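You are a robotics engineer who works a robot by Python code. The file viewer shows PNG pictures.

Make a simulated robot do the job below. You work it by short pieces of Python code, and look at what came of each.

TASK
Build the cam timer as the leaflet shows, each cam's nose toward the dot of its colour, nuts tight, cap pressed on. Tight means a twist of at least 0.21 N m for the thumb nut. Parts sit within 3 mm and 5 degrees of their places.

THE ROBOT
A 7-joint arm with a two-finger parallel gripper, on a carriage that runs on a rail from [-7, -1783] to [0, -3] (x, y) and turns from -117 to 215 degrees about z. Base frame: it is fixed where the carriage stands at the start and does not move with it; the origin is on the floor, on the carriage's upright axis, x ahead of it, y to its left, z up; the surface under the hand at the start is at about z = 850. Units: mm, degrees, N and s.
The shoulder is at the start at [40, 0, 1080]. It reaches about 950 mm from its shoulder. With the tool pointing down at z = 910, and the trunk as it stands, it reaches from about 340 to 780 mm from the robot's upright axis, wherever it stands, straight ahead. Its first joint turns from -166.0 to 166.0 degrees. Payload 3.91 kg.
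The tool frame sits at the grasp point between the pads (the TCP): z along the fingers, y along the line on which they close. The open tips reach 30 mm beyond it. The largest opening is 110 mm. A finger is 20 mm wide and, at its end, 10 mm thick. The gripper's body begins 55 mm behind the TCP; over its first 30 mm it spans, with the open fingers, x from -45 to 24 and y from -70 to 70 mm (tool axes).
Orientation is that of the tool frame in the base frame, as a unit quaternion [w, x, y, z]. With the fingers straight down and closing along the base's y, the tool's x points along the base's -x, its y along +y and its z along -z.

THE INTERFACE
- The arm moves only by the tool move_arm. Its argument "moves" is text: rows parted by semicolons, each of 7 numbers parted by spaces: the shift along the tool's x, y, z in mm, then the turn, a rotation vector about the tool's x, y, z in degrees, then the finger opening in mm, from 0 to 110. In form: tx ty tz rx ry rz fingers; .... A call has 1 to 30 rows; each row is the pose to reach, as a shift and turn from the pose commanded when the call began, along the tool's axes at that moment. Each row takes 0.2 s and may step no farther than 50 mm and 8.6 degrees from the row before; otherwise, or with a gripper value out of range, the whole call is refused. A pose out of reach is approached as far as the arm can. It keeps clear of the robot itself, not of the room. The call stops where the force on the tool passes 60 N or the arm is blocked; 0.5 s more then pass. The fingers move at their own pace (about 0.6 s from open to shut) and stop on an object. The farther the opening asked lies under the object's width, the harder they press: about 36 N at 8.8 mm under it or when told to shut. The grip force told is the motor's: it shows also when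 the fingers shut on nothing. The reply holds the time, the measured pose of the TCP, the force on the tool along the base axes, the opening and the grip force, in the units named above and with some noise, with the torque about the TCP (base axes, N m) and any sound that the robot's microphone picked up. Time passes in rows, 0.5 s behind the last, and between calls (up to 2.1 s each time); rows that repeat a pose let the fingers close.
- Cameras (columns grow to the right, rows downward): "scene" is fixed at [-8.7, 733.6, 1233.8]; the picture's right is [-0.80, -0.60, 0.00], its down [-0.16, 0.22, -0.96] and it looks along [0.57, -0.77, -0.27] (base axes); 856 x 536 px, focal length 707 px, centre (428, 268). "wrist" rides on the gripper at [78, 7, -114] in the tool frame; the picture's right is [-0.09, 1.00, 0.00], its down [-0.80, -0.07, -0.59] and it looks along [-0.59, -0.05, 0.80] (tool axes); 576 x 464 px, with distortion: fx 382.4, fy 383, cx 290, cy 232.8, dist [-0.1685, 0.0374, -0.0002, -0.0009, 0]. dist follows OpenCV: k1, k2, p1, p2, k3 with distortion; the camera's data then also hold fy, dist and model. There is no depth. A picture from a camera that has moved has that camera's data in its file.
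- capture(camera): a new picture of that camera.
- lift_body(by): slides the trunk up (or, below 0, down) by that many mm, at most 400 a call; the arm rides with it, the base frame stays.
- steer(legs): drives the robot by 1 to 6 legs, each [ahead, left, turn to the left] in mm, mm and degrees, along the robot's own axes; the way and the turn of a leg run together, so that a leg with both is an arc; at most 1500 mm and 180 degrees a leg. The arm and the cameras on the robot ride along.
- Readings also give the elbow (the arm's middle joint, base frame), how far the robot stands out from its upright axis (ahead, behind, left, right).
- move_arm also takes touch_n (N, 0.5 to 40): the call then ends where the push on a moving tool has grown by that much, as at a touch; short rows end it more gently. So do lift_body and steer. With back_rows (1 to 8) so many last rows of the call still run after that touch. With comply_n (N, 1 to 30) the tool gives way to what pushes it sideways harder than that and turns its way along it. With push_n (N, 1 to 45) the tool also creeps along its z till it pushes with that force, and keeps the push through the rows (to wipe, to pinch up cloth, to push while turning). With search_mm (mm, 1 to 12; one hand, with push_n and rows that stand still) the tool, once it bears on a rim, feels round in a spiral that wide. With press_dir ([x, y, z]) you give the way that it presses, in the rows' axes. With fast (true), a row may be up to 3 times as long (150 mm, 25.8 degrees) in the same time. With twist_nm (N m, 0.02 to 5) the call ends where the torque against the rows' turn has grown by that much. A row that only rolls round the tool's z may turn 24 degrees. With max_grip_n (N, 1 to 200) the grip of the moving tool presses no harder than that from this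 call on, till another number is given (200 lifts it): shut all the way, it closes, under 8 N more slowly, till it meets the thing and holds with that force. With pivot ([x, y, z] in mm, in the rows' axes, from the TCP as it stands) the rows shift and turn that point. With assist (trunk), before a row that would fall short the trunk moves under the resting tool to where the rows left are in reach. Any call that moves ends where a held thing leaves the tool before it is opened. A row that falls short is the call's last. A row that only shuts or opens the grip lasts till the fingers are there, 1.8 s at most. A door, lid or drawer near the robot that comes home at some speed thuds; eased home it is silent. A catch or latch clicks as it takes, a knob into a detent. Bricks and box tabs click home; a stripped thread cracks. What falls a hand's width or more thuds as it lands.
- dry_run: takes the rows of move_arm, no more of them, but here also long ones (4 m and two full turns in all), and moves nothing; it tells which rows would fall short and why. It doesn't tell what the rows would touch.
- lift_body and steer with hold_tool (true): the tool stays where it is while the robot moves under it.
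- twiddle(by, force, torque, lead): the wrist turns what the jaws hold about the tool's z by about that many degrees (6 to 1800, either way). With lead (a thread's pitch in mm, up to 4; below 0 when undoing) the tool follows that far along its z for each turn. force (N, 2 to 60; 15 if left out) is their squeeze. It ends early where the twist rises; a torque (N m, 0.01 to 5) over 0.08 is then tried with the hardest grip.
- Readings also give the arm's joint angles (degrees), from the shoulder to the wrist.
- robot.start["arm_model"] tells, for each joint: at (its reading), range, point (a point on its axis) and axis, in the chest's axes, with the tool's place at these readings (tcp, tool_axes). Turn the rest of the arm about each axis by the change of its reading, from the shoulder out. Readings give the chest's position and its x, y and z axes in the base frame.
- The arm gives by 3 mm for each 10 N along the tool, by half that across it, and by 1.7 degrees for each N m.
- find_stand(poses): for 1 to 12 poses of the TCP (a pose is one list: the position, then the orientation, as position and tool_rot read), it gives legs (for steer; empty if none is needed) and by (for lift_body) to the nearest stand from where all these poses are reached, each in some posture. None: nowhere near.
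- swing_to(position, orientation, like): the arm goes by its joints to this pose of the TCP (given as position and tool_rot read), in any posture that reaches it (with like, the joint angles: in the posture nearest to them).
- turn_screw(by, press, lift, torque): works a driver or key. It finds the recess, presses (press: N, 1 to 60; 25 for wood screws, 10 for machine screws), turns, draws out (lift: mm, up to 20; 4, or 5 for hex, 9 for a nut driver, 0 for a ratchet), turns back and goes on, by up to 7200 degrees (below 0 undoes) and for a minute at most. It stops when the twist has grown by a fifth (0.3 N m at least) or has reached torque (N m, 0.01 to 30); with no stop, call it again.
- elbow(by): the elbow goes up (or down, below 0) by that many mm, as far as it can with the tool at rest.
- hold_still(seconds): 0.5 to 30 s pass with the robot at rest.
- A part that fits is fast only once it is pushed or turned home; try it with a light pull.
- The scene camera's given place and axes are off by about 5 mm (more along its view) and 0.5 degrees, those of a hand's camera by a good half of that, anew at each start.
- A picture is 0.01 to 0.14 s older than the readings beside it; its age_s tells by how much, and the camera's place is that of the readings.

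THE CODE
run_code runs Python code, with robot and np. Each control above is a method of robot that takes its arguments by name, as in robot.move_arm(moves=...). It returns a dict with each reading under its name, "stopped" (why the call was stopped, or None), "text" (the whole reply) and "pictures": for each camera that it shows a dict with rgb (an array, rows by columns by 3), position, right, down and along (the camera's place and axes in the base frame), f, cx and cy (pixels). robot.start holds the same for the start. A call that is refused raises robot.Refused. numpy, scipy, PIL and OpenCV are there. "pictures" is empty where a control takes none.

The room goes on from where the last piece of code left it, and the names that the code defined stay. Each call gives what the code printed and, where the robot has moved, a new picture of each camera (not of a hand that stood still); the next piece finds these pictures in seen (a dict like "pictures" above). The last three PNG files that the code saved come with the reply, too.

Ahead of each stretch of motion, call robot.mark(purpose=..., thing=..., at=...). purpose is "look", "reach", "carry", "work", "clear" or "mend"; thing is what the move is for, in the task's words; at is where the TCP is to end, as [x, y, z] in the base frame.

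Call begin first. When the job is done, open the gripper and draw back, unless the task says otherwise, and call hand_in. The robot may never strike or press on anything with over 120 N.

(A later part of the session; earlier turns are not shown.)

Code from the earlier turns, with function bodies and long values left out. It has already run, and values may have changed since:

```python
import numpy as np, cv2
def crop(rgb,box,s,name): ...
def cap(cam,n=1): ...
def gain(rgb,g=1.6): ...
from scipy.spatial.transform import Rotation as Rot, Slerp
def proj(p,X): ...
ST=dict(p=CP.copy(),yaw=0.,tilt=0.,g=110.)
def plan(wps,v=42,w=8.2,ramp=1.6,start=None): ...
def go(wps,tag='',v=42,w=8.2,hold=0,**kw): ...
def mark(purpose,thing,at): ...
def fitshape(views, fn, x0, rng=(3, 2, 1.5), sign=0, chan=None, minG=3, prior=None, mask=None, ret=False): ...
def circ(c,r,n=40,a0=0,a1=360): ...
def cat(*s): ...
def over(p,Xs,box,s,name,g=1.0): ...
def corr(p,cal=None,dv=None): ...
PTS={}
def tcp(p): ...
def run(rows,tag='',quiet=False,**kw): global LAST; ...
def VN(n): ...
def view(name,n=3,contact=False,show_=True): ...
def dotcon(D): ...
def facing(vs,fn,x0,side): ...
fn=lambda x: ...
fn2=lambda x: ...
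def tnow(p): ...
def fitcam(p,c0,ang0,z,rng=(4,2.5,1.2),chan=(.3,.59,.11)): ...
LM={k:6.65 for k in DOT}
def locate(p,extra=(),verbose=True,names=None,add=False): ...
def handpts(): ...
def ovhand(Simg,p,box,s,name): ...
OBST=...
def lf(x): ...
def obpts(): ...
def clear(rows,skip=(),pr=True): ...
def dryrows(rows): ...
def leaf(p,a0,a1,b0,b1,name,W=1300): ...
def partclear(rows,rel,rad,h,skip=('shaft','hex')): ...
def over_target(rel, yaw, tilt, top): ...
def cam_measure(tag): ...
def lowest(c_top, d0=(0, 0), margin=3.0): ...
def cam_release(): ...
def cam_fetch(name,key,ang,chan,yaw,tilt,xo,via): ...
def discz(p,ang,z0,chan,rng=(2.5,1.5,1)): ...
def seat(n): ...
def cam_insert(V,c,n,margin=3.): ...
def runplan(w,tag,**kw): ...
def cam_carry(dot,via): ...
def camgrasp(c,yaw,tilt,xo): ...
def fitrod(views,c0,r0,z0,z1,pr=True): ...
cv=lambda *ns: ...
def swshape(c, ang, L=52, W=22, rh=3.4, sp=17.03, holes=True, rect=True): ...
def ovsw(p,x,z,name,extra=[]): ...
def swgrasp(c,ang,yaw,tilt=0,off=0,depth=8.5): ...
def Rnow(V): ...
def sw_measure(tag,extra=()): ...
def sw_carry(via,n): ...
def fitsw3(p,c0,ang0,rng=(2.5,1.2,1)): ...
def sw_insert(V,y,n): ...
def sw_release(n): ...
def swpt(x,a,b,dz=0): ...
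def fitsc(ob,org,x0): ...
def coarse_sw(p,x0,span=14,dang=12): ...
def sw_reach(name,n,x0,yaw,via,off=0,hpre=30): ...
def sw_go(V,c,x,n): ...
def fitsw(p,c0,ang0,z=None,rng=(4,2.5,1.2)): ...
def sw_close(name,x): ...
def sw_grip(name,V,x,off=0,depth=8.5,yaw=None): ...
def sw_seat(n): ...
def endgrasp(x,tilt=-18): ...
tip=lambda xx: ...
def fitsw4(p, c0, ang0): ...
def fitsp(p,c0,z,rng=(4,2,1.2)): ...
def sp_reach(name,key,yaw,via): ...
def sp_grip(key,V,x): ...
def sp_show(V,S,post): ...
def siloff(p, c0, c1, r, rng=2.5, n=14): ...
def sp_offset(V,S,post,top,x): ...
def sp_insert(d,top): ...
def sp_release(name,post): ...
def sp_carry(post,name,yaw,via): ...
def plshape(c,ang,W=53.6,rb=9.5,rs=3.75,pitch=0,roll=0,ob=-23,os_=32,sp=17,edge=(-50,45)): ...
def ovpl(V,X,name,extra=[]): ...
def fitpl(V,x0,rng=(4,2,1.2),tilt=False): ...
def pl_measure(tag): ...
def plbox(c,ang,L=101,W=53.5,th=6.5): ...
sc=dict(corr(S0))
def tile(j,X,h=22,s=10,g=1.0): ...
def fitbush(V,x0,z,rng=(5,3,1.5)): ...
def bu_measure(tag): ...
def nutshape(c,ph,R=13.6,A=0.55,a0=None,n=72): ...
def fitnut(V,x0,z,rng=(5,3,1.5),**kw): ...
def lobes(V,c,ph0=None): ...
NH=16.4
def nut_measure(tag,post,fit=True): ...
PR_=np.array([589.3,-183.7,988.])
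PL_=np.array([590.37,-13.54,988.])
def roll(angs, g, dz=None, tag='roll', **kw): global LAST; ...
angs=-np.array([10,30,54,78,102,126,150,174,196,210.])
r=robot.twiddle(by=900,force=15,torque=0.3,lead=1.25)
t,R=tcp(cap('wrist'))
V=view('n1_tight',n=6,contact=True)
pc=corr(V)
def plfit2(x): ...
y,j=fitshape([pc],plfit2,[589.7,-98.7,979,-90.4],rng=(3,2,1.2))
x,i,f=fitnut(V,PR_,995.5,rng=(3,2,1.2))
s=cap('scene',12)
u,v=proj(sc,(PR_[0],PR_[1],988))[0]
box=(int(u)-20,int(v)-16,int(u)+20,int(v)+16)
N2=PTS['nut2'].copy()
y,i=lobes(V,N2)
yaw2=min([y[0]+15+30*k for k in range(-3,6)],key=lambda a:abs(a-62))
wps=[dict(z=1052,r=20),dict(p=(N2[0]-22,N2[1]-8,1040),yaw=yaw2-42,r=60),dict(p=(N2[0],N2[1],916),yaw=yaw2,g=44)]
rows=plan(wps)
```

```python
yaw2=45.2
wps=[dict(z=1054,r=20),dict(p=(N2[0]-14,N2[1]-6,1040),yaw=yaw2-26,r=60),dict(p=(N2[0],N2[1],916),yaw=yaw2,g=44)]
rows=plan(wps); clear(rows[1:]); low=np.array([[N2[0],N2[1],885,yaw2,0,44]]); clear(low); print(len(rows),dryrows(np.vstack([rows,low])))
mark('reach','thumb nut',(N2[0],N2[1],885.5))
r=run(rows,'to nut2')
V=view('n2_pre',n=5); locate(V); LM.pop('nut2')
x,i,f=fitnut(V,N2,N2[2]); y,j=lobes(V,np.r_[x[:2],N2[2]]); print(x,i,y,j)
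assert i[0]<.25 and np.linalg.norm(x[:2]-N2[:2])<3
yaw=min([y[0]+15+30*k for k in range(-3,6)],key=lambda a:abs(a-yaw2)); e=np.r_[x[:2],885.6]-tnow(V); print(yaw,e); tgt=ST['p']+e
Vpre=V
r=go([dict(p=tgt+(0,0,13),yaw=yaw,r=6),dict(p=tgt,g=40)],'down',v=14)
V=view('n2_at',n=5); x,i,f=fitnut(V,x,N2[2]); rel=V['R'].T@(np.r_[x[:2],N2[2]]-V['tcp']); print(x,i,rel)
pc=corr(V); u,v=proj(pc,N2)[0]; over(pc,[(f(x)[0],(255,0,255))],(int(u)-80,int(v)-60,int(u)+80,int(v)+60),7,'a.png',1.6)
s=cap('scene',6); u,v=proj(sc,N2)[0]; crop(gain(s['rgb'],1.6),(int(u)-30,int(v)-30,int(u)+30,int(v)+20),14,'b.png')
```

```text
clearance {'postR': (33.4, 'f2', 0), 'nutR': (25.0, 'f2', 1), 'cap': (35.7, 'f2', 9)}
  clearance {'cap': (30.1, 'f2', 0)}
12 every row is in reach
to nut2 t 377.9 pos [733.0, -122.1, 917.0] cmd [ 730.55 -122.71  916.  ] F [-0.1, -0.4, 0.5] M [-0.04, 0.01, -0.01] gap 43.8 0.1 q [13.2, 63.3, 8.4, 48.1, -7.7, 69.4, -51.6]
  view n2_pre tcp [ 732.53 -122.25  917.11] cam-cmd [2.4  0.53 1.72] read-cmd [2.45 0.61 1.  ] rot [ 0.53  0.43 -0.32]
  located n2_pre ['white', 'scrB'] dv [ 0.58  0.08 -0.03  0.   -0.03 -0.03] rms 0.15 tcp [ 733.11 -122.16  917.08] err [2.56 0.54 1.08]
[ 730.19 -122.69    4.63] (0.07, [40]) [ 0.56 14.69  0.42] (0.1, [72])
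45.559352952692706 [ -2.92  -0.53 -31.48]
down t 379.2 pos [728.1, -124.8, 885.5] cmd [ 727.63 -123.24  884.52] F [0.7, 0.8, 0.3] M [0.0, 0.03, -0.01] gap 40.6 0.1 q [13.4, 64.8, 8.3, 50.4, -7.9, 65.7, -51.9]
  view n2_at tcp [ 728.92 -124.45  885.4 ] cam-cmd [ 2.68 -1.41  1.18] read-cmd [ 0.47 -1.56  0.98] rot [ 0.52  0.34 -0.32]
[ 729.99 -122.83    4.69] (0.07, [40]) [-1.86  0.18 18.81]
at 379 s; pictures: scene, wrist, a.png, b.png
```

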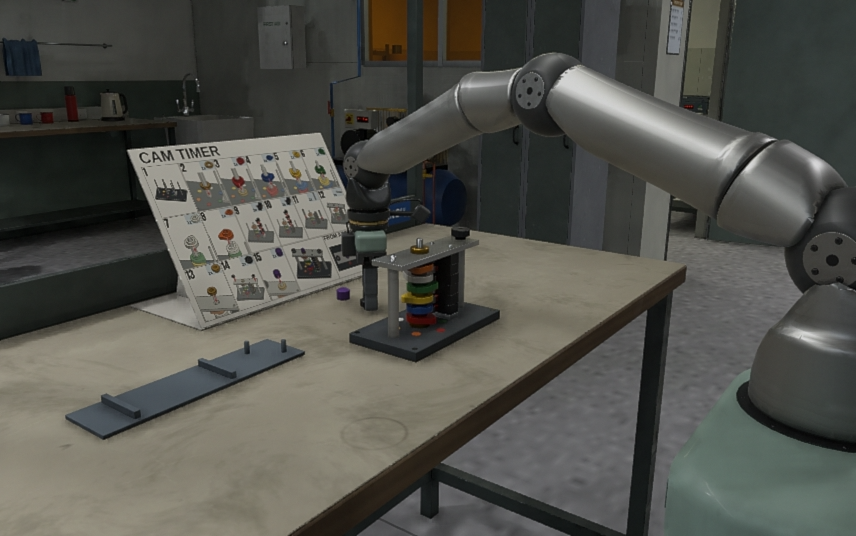

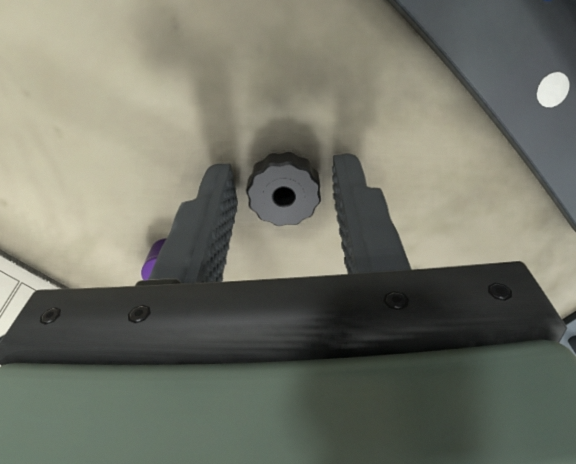

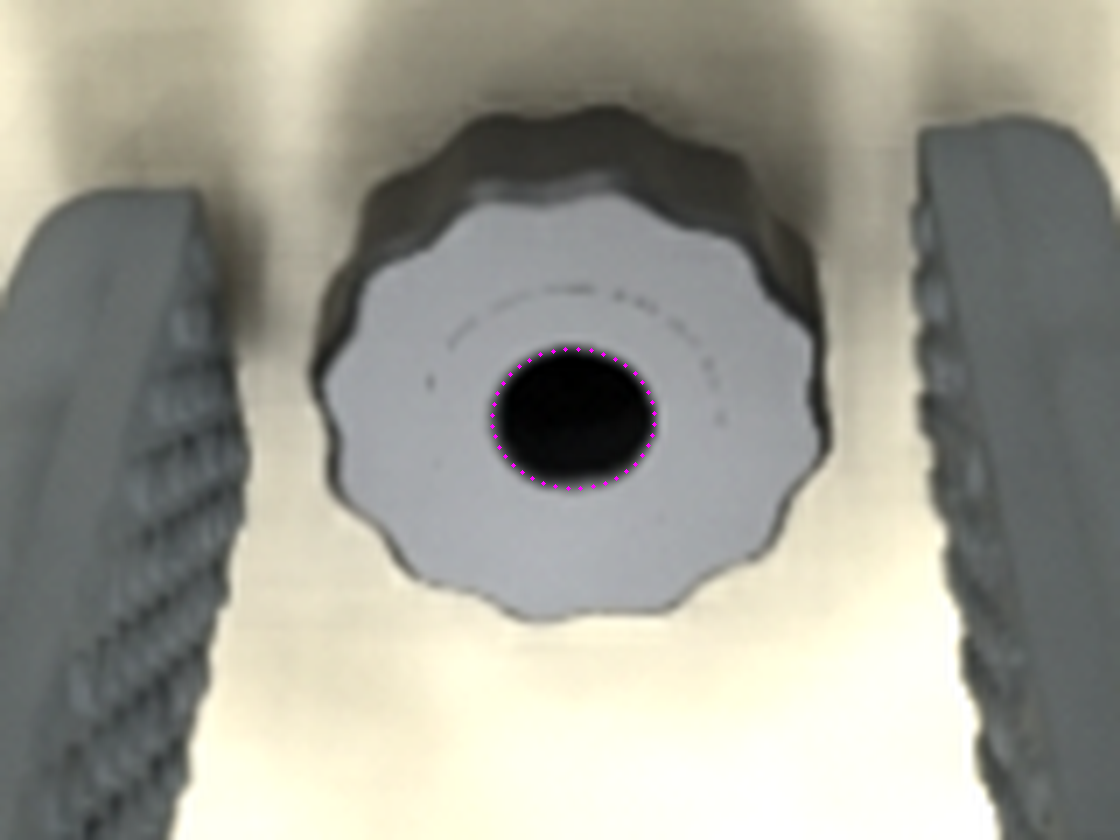

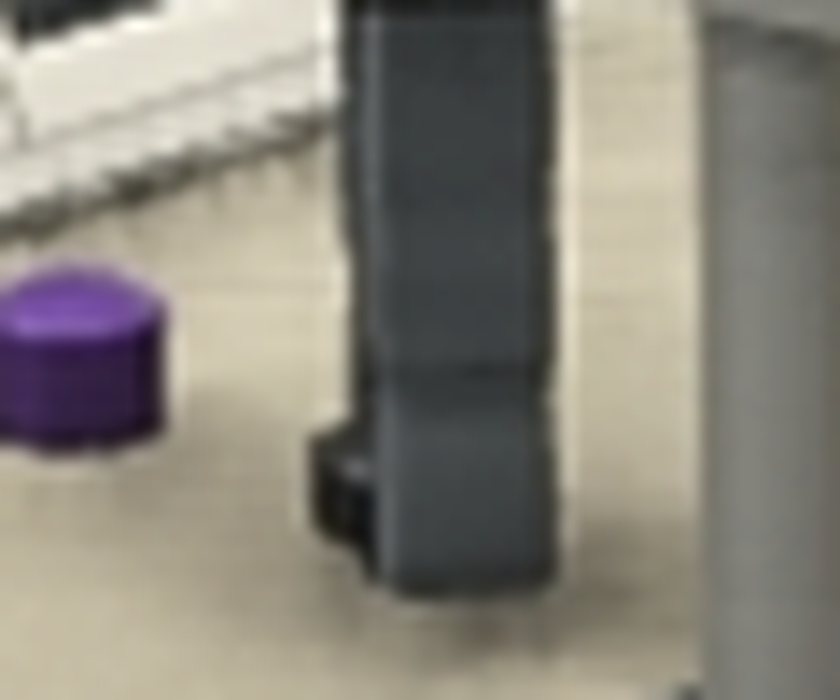

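```python
d=V['R']@np.array([-2.0,0.2,0])
r=go([dict(d=(d[0],d[1],0),g=34)],'centre')
V=view('n2_at2',n=5); x,i,f=fitnut(V,x,N2[2]); rel=V['R'].T@(np.r_[x[:2],N2[2]]-V['tcp']); print(x,i,rel)
d=V['R']@np.array([rel[0] if abs(rel[0])>0.5 else 0,rel[1]*.7 if abs(rel[1])>0.7 else 0,0])
r=go([dict(d=(d[0],d[1],0),g=20)],'grip',max_grip_n=22,hold=1)
V=view('n2_grip',n=5); x,i,f=fitnut(V,x,N2[2]); rel=V['R'].T@(np.r_[x[:2],N2[2]]-V['tcp']); print(x,i,rel)
NU=dict(rel=rel)
yaw=128; hov=over_target(NU['rel'],yaw,0,PL_+(0,0,NH+6))
wps=[dict(z=940,yaw=ST['yaw']+6,r=25),dict(p=(700,-95,1050),yaw=85,r=55),dict(p=hov+(0,0,17),yaw=yaw,r=12),dict(p=hov)]
rows=plan(wps); clear(rows); partclear(rows,NU['rel'],15,NH,skip=()); print(np.round(rows,1), dryrows(rows))
```

```text
centre t 379.9 pos [731.4, -123.3, 884.6] cmd [ 728.9  -121.68  884.52] F [0.6, 0.2, -1.1] M [0.01, 0.02, 0.01] gap 33.7 0.0 q [13.3, 65.2, 8.3, 49.8, -7.9, 66.0, -51.8]
  view n2_at2 tcp [ 731.36 -122.88  884.88] cam-cmd [ 3.54 -1.33  0.79] read-cmd [ 2.5  -1.62  0.08] rot [ 0.33  0.36 -0.4 ]
[ 730.63 -122.9     4.67] (0.05, [40]) [ 0.53  0.35 18.28]
grip t 380.9 pos [731.3, -123.3, 885.0] cmd [ 728.53 -122.05  884.52] F [-0.4, 0.4, 0.3] M [0.02, 0.02, 0.03] gap 28.5 20.0 q [13.3, 65.1, 8.3, 49.8, -7.9, 66.0, -51.8]
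  view n2_grip tcp [ 731.25 -122.94  885.2 ] cam-cmd [ 3.9  -0.94  1.19] read-cmd [ 2.77 -1.25  0.48] rot [ 0.33  0.37 -0.4 ]
[ 730.77 -122.91    4.69] (0.05, [40]) [ 0.31  0.2  18.6 ]
  clearance {'shaft': (29.0, 'f1', 9), 'postL': (12.4, 'f1', 11), 'stack': (32.1, 'f1', 11), 'spL': (28.5, 'f2', 11), 'pl0': (20.5, 'f1', 11), 'pl1': (20.5, 'f1', 11), 'pl2': (22.0, 'f1', 11), 'pl3': (35.0, 'f1', 11), 'plc0': (22.7, 'f1', 11), 'plc1': (20.6, 'f2', 11), 'bush': (31.6, 'f1', 11)}
  part clearance {'shaft': 32.6, 'postL': 6.0, 'stack': 29.8, 'spL': 23.4, 'pl0': 15.5, 'pl1': 15.5, 'pl2': 19.3, 'pl3': 36.0, 'plc0': 17.4, 'plc1': 17.1, 'bush': 32.7}
[[ 728.5 -122.   896.9   46.9    0.    20. ]
 [ 727.8 -121.4  932.    51.2    0.    20. ]
 [ 722.3 -116.1  964.1   58.9    0.    20. ]
 [ 715.7 -109.9  989.5   66.6    0.    20. ]
 [ 708.3 -103.1 1013.4   74.3    0.    20. ]
 [ 697.8  -94.4 1031.    82.1    0.    20. ]
 [ 684.2  -83.6 1042.4   89.8    0.    20. ]
 [ 667.6  -70.9 1047.8   97.5    0.    20. ]
 [ 648.4  -56.5 1048.1  105.2    0.    20. ]
 [ 628.7  -41.8 1047.4  113.     0.    20. ]
 [ 609.   -27.1 1046.7  120.7    0.    20. ]
 [ 591.6  -14.1 1041.1  127.5    0.    20. ]
 [ 590.3  -13.2 1029.   128.     0.    20. ]] every row is in reach
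at 381 s; pictures: scene, wrist
```

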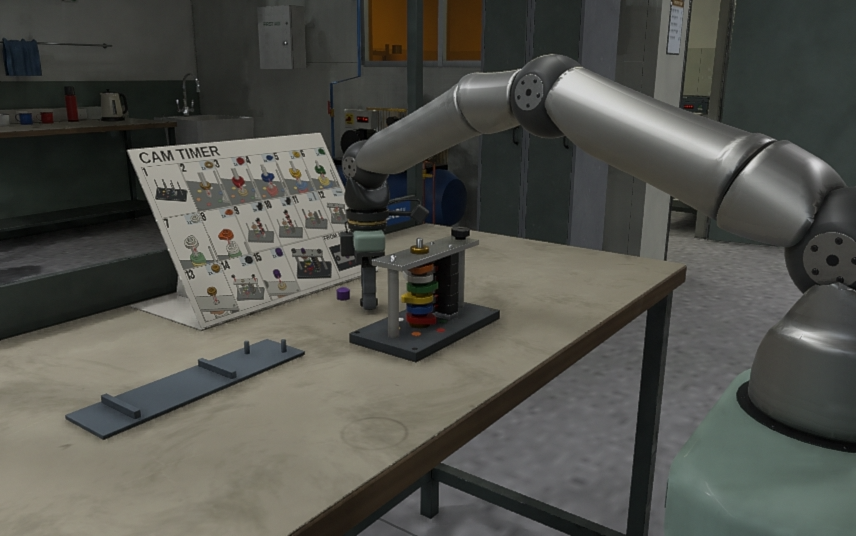

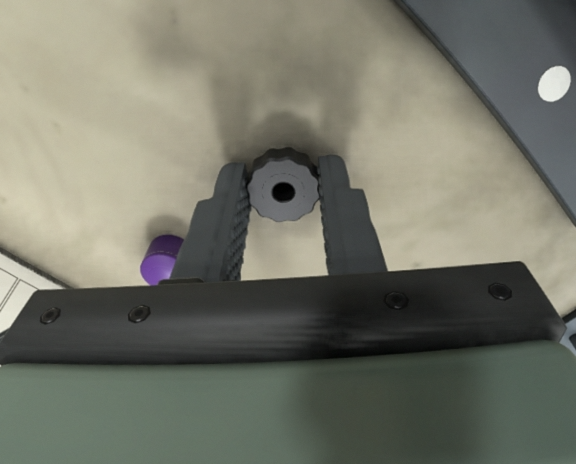

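```python
for nm in('bush_over','bush_low'):
    for z in (987.5,988):
        xx,i=fitshape([corr(VN(nm))],lambda y:circ((y[0],y[1],z),y[2]),[PL_[0],PL_[1],3.2],rng=(2,1.2)); print(nm,z,xx,i)
yaw=128; hov=over_target(NU['rel'],yaw,0,PL_+(0,0,NH+5))
mark('carry','thumb nut',hov-(0,0,9))
wps=[dict(z=940,yaw=ST['yaw']+6,r=25),dict(p=(700,-95,1050),yaw=85,r=55),dict(p=hov+(0,0,18),yaw=yaw,r=12),dict(p=hov)]
r=run(plan(wps),'carry')
V,x=nut_measure('2_over',PL_)
```

```text
bush_over 987.5 [590.67 -13.67   3.3 ] (0.21, [40])
bush_over 988 [590.55 -13.66   3.29] (0.21, [40])
bush_low 987.5 [590.53 -13.72   3.18] (0.21, [37])
bush_low 988 [590.37 -13.72   3.16] (0.23, [38])
carry t 384.1 pos [590.9, -14.7, 1029.5] cmd [ 590.34  -13.18 1028.  ] F [0.2, 0.8, 0.3] M [0.0, 0.01, -0.03] gap 28.5 20.1 q [21.1, 32.8, 28.0, 91.2, -16.7, 60.4, -116.5]
  view nut2_over tcp [ 590.26  -14.38 1029.37] cam-cmd [-0.76 -1.43  1.86] read-cmd [ 0.56 -1.52  1.5 ] rot [ 0.16  0.23 -0.13]
  located nut2_over ['scrB'] dv [-0.07  0.43  0.11  0.04  0.01  0.  ] rms 0.17 tcp [ 590.19  -13.95 1029.49] err [-0.15 -0.78  1.48]
pred [ 590.15  -14.25 1010.88] fit [590.21 -14.11   4.64] (0.17, [40]) to post [0.16 0.57]
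at 384 s; pictures: scene, wrist, a.png, b.png
```

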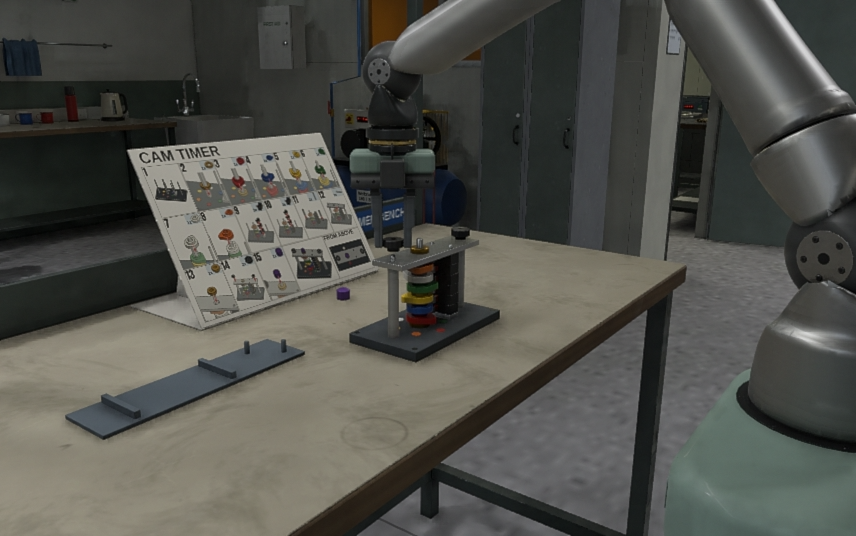

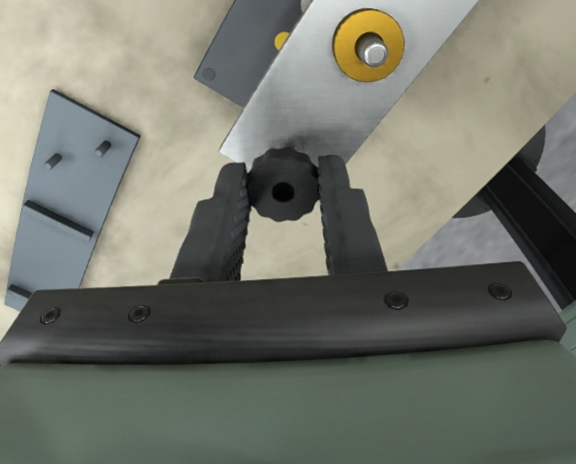

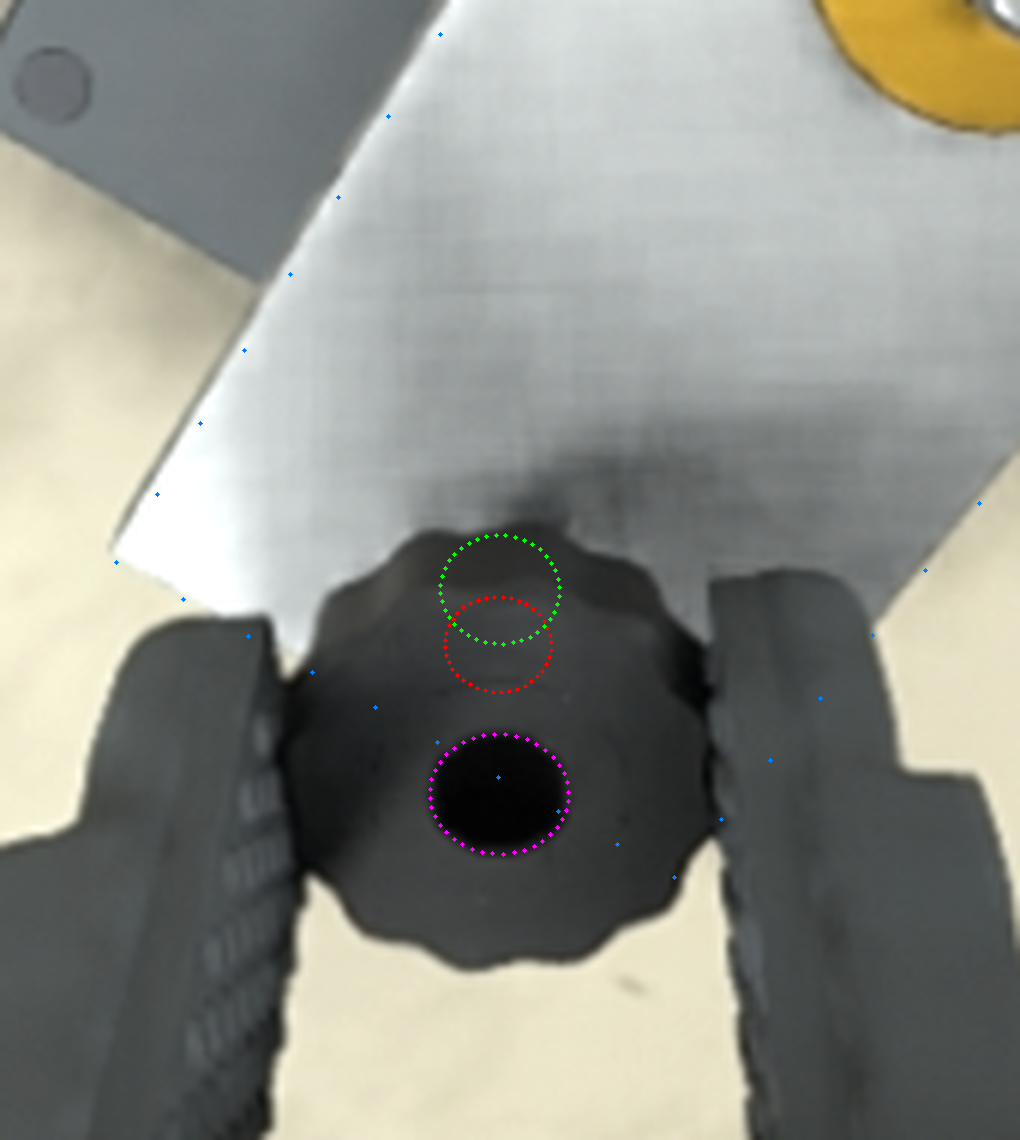

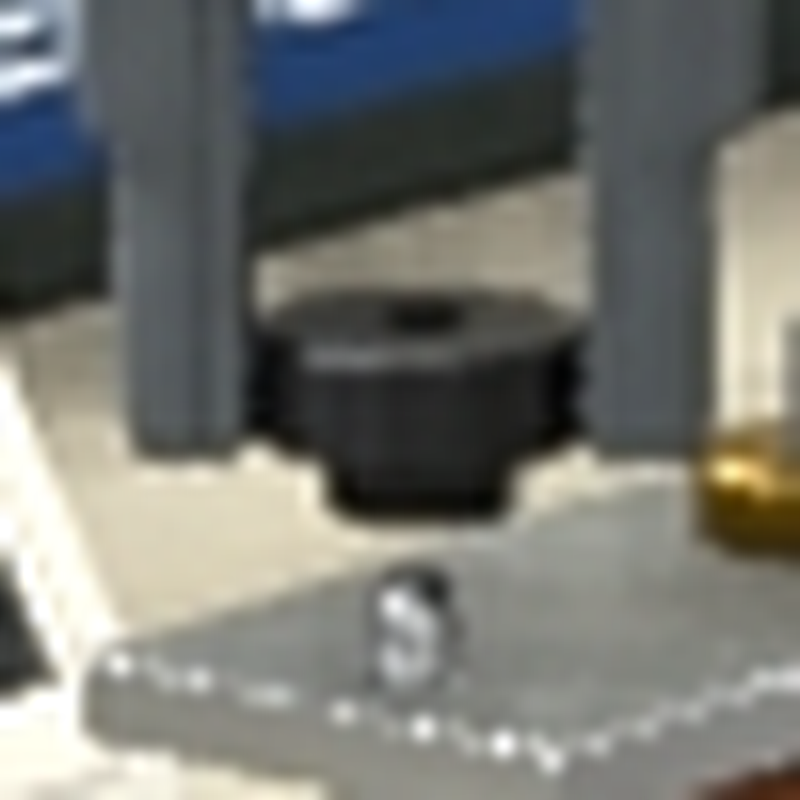

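```python
PL_=np.array([590.45,-13.65,988.])
mark('carry','thumb nut',(PL_[0],PL_[1],1019))
s0=np.r_[ST['p'],ST['yaw'],ST['tilt'],ST['g']]; d=np.array([0.3,0.5,0,0,0,0])
rows=[]
for z in np.arange(1026.5,1011,-1.5):
    x=s0+d; x[2]=z; rows.append(x)
r=run(np.array(rows),'nut down',touch_n=3.5)
print(ST); V,x=nut_measure('2_low',PL_)
```

```text
nut down t 385.8 pos [591.7, -13.7, 1023.1] cmd [ 590.64  -12.68 1024.29] F [-0.6, 0.1, 0.2] M [-0.01, 0.0, -0.01] gap 28.5 19.9 q [20.8, 33.4, 27.8, 91.1, -17.0, 59.9, -116.2]
   | stopped in row 6: the force on the tool changed by as much as was asked; the commanded pose now lies on the row's line, as far along as the tool got
{'p': array([ 590.64,  -12.68, 1024.29]), 'yaw': np.float64(128.0), 'tilt': np.float64(0.0), 'g': np.float64(20.0)}
  view nut2_low tcp [ 591.43  -12.92 1023.8 ] cam-cmd [ 0.87  0.42 -0.01] read-cmd [ 1.06 -1.02 -1.19] rot [ 0.25  0.12 -0.23]
  located nut2_low ['scrB'] dv [ 0.16 -0.4  -0.11 -0.04 -0.01 -0.01] rms 0.17 tcp [ 591.59  -13.32 1023.69] err [ 0.95 -0.65 -0.59]
pred [ 591.59  -13.62 1005.09] fit [591.75 -13.66   4.66] (0.16, [40]) to post [-1.3   0.01]
at 386 s; pictures: scene, wrist, a.png, b.png
```

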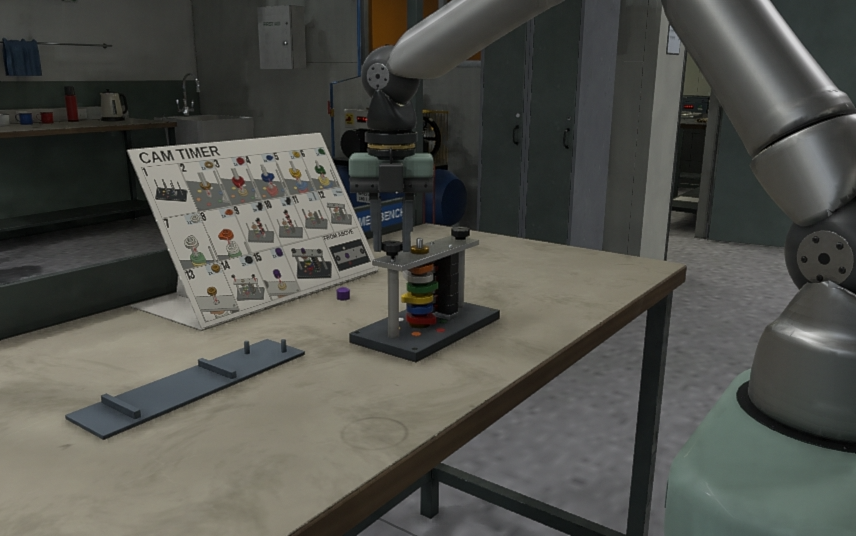

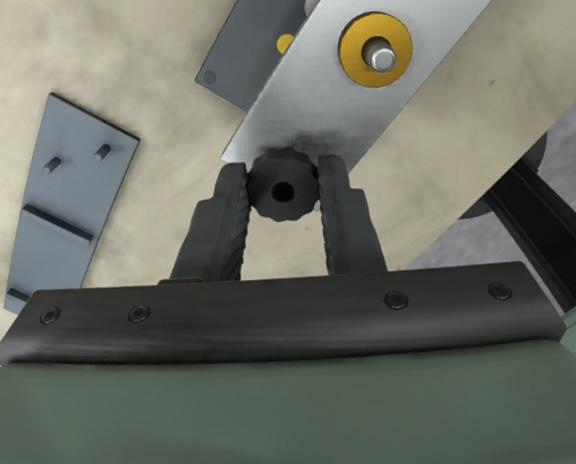

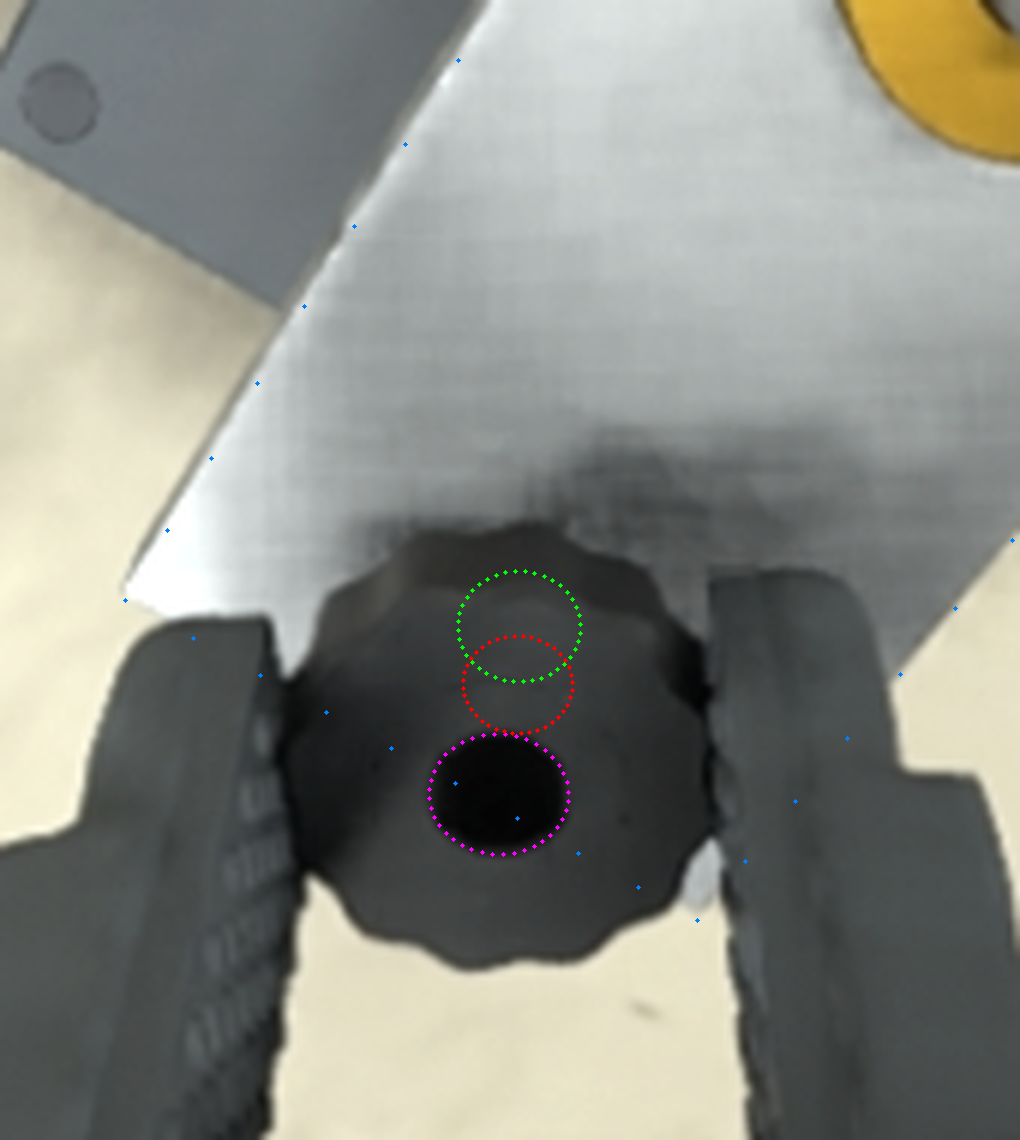

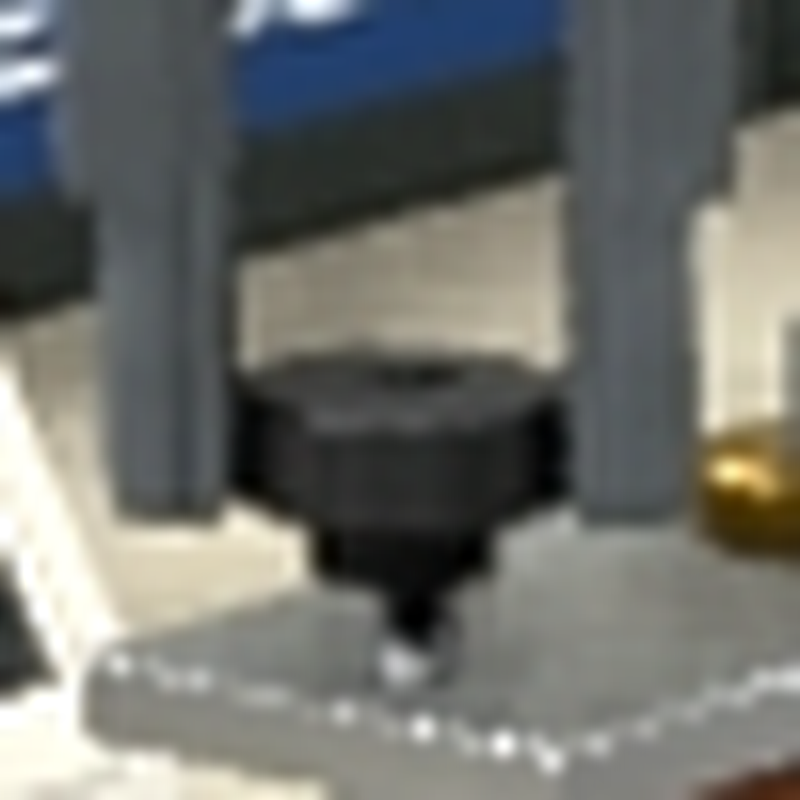

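```python
mark('work','thumb nut',(PL_[0],PL_[1],1019))
s0=np.r_[ST['p'],ST['yaw'],ST['tilt'],ST['g']]; d=np.array([-1.2,0,0,0,0,0])
r=run(np.array([s0+d*.6,s0+d,s0+d,s0+d,s0+d]),'centre',push_n=4)
ST['p'][:2]=(s0+d)[:2]; print(ST)
V,x=nut_measure('2_c',PL_)
```

```text
centre t 387.0 pos [591.1, -13.7, 1023.2] cmd [ 590.31  -13.69 1023.16] F [-1.0, 0.1, 3.0] M [0.01, 0.08, 0.02] gap 28.5 19.2 q [20.8, 33.5, 27.8, 91.2, -17.1, 59.8, -116.2]
   | mean force: [-1.78, -0.64, 3.43]
{'p': array([ 589.44,  -12.68, 1023.16]), 'yaw': np.float64(128.0), 'tilt': np.float64(0.0), 'g': np.float64(20.0)}
  view nut2_c tcp [ 590.47  -13.51 1023.17] cam-cmd [ 0.87 -1.02  0.  ] read-cmd [ 1.66 -1.02  0.04] rot [ 0.13  0.27 -0.23]
  located nut2_c ['scrB'] dv [ 0.41  0.08  0.04  0.01 -0.04 -0.01] rms 0.16 tcp [ 590.88  -13.43 1023.22] err [ 1.44 -0.75  0.06]
pred [ 590.84  -13.75 1004.61] fit [591.02 -13.68   4.67] (0.15, [40]) to post [-0.57  0.03]
at 387 s; pictures: scene, wrist, a.png, b.png
```

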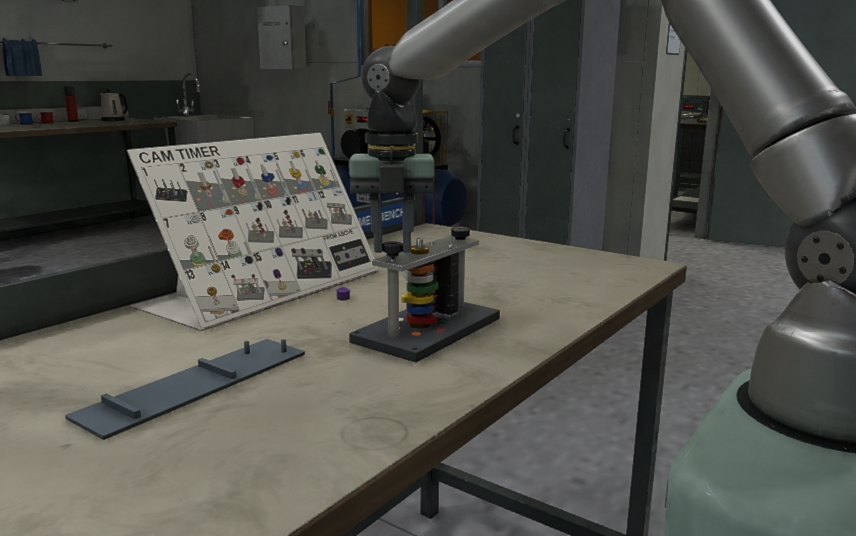

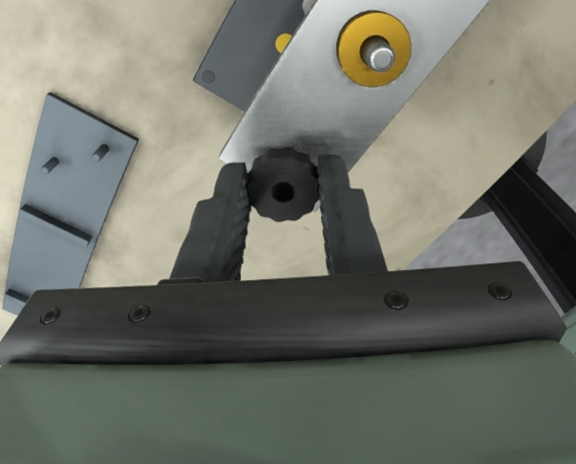

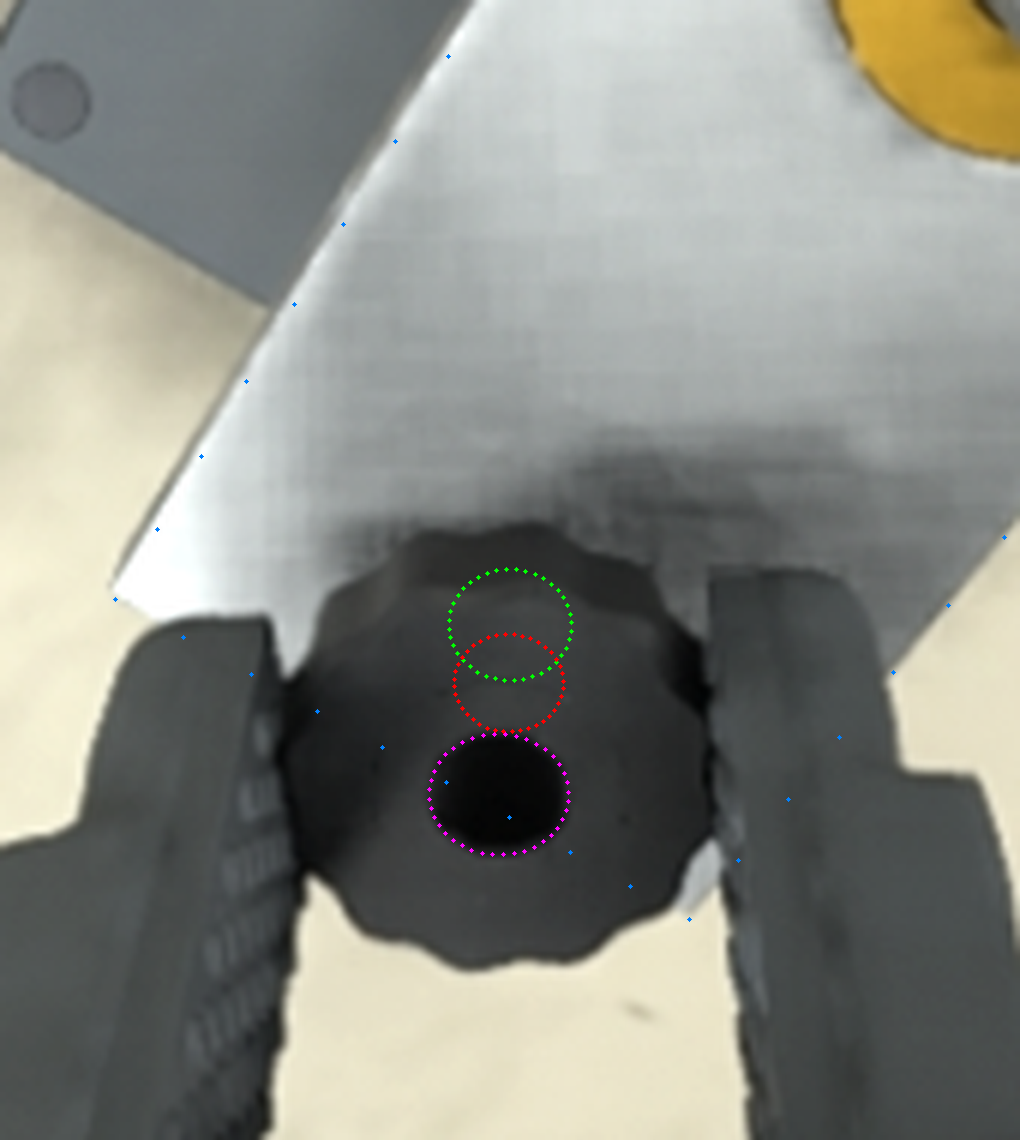

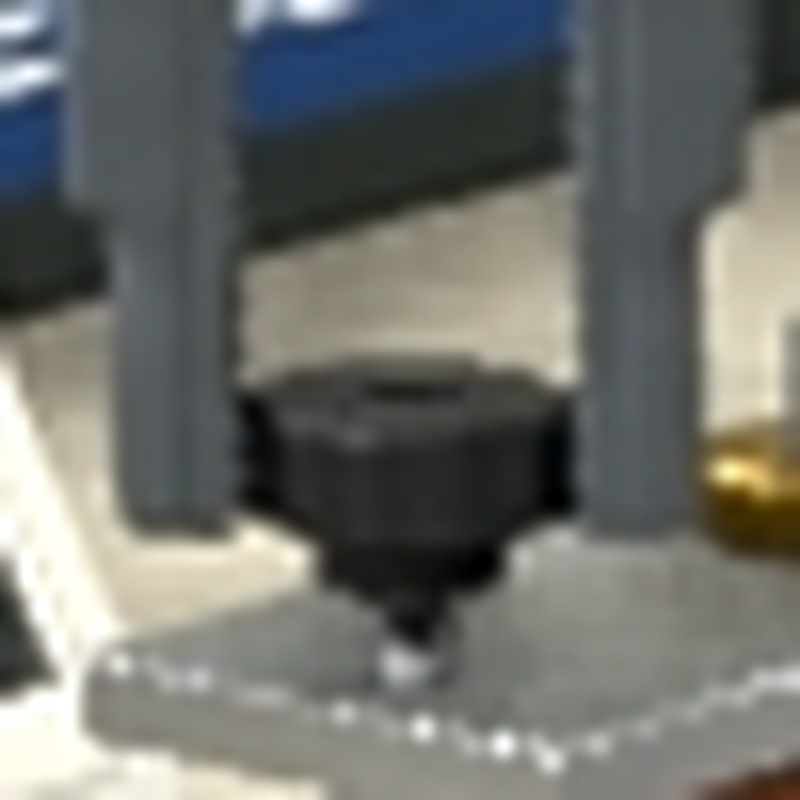

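```python
s0=np.r_[ST['p'],ST['yaw'],ST['tilt'],ST['g']]; d=np.array([-0.9,-0.35,0,0,0,0])
r=run(np.array([s0+d*.6,s0+d,s0+d,s0+d,s0+d]),'centre',push_n=4)
ST['p'][:2]=(s0+d)[:2]; print(ST)
V,x=nut_measure('2_c2',PL_)
```

```text
centre t 388.2 pos [589.4, -13.2, 1019.8] cmd [ 590.97  -14.22 1020.32] F [-0.1, 0.9, 5.1] M [0.0, 0.07, 0.04] gap 28.5 20.0 q [20.8, 33.5, 27.7, 91.7, -17.2, 59.2, -116.0]
   | mean force: [-0.42, 0.38, 2.01]
{'p': array([ 588.54,  -13.03, 1020.32]), 'yaw': np.float64(128.0), 'tilt': np.float64(0.0), 'g': np.float64(20.0)}
  view nut2_c2 tcp [ 589.88  -13.58 1020.11] cam-cmd [ 2.43 -1.19  0.  ] read-cmd [ 0.86 -0.17 -0.52] rot [ 0.22  0.09 -0.22]
  located nut2_c2 ['scrB'] dv [ 0.08 -0.02 -0.   -0.   -0.01 -0.  ] rms 0.03 tcp [ 589.96  -13.61 1020.11] err [ 1.42 -0.58 -0.22]
pred [ 589.96  -13.9  1001.5 ] fit [590.11 -13.76   4.66] (0.14, [40]) to post [0.34 0.11]
at 388 s; pictures: scene, wrist, a.png, b.png
```

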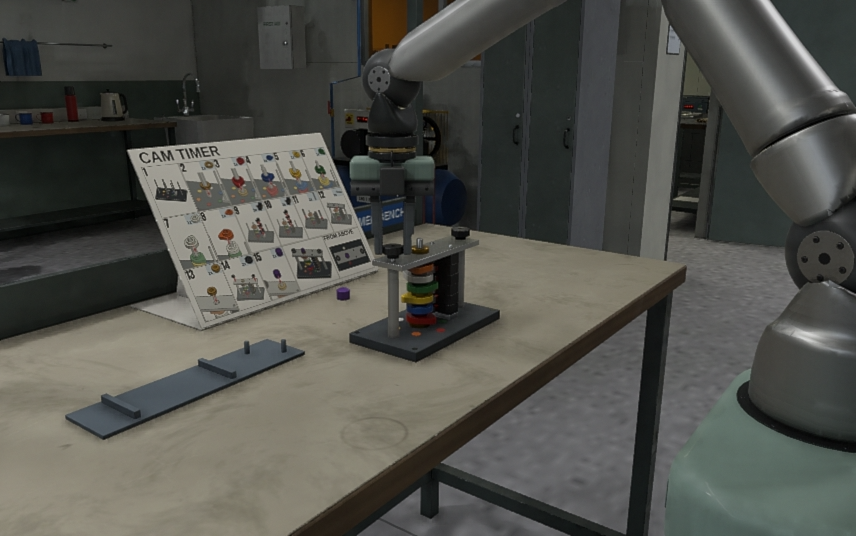

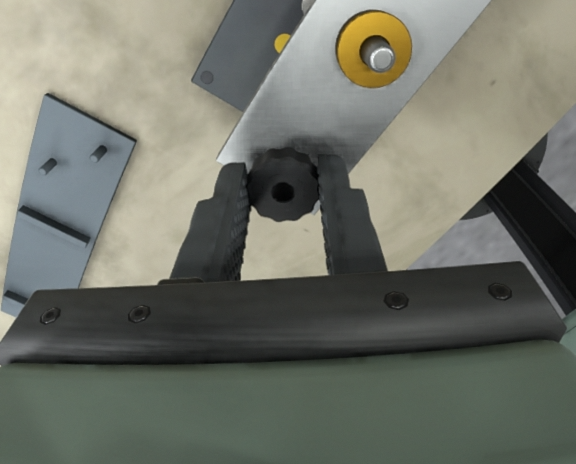

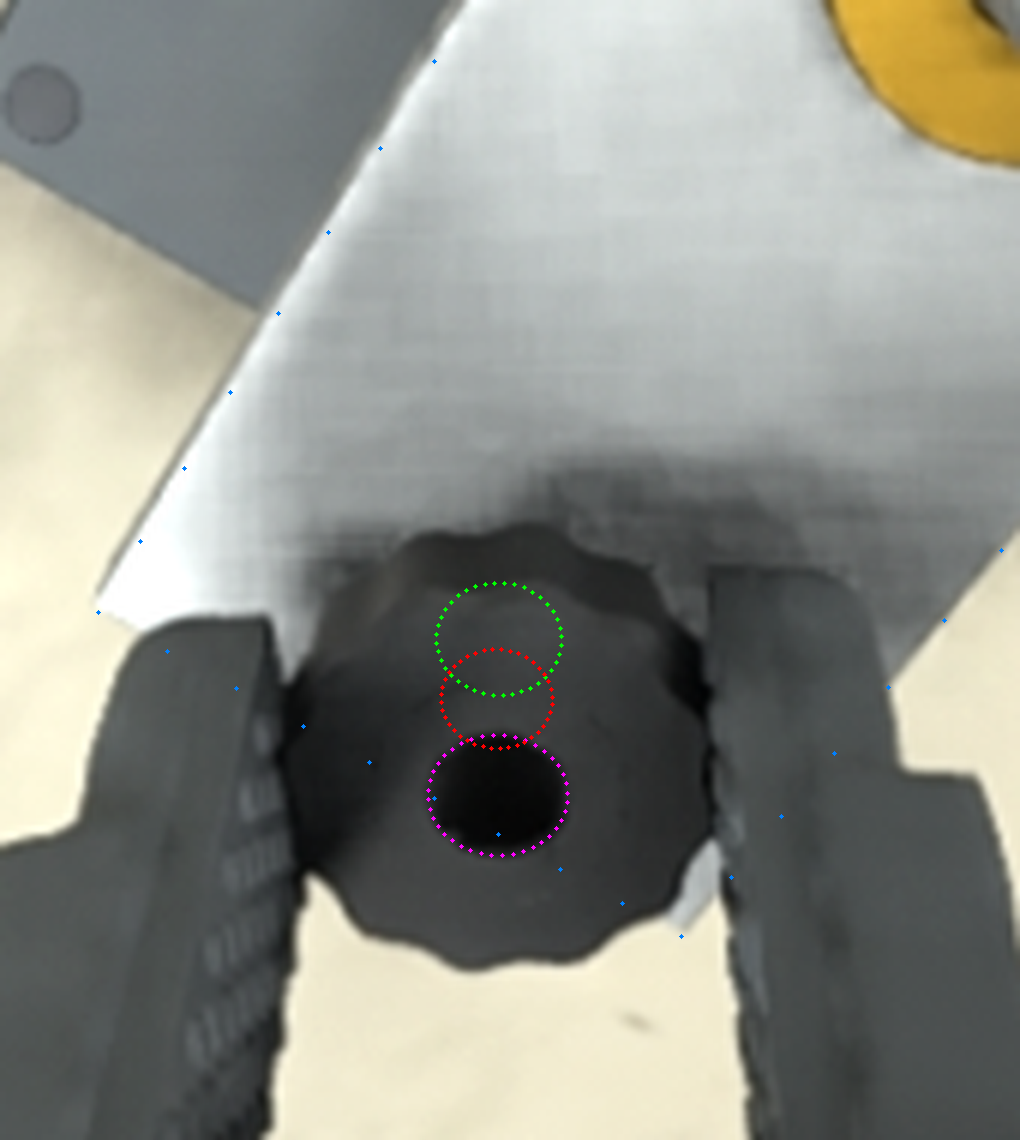

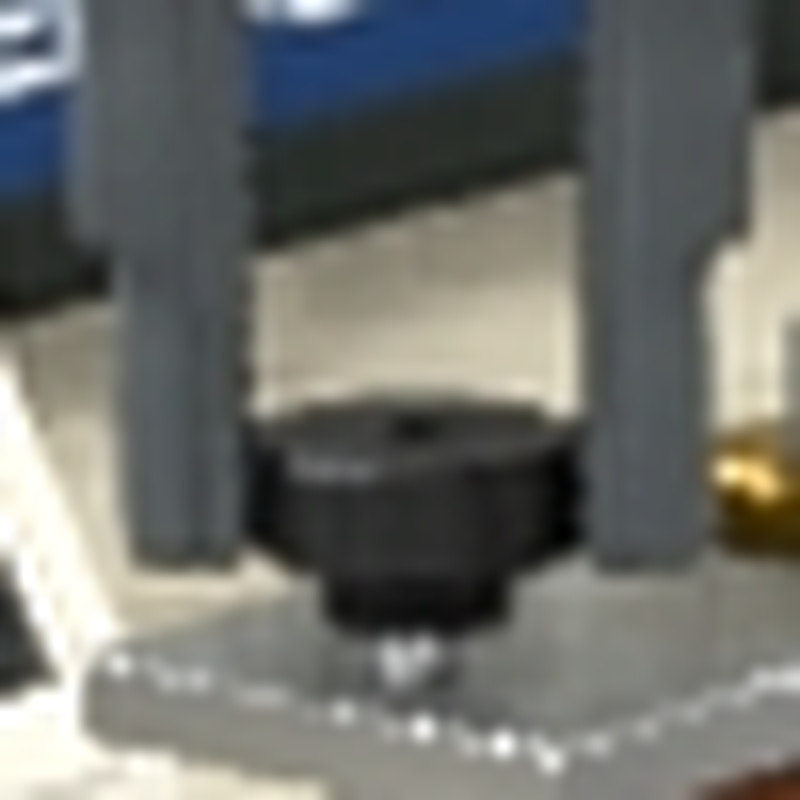

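```python
mark('work','thumb nut',(PL_[0],PL_[1],1014))
angs=[6,20,42,65,88,111,134,157,180,203,226,247,263,270]
r=roll(angs,20,push_n=4,twist_nm=0.15)
def nut_height(tag,post,z0):
    V=view('nuth'+tag,n=5,contact=True,show_=False); locate(V,verbose=False); pc=corr(V)
    x,i,f=fitnut(V,post,z0,rng=(3,2,1.2)); d=np.r_[x[:2],z0]-pc['position']; h=d[:2]/np.linalg.norm(d[:2])
    k=((np.array(post[:2])-pc['position'][:2])@h)/np.linalg.norm(d[:2]); P=pc['position']+k*d
    y,j=lobes(V,P); print('  nut top',P,'lobe phase',y[0],'yaw',ST['yaw'],i,j,'tcp',tnow(V)); return V,P,y[0]
V,P,ph=nut_height('1',PL_,1000.5)
s=cap('scene',6); sc['rgb']=s['rgb']; u,v=proj(sc,(PL_[0],PL_[1],995))[0]; crop(gain(s['rgb'],1.8),(int(u)-25,int(v)-30,int(u)+25,int(v)+20),16,'b.png')
```

```text
roll t 391.6 pos [590.0, -13.5, 1019.2] cmd [ 588.54  -13.03 1019.01] F [0.5, 0.4, 2.9] M [-0.03, 0.05, 0.04] gap 28.5 19.5 q [-21.3, 34.5, -32.1, 91.8, 20.8, 59.9, 125.2]
  yaw -142.0
  nut top [590.39 -13.54 999.99] lobe phase 23.475686995736247 yaw -142.0 (0.34, [40]) (0.27, [72]) tcp [ 590.02  -13.89 1018.55]
at 392 s; pictures: scene, wrist, b.png
```

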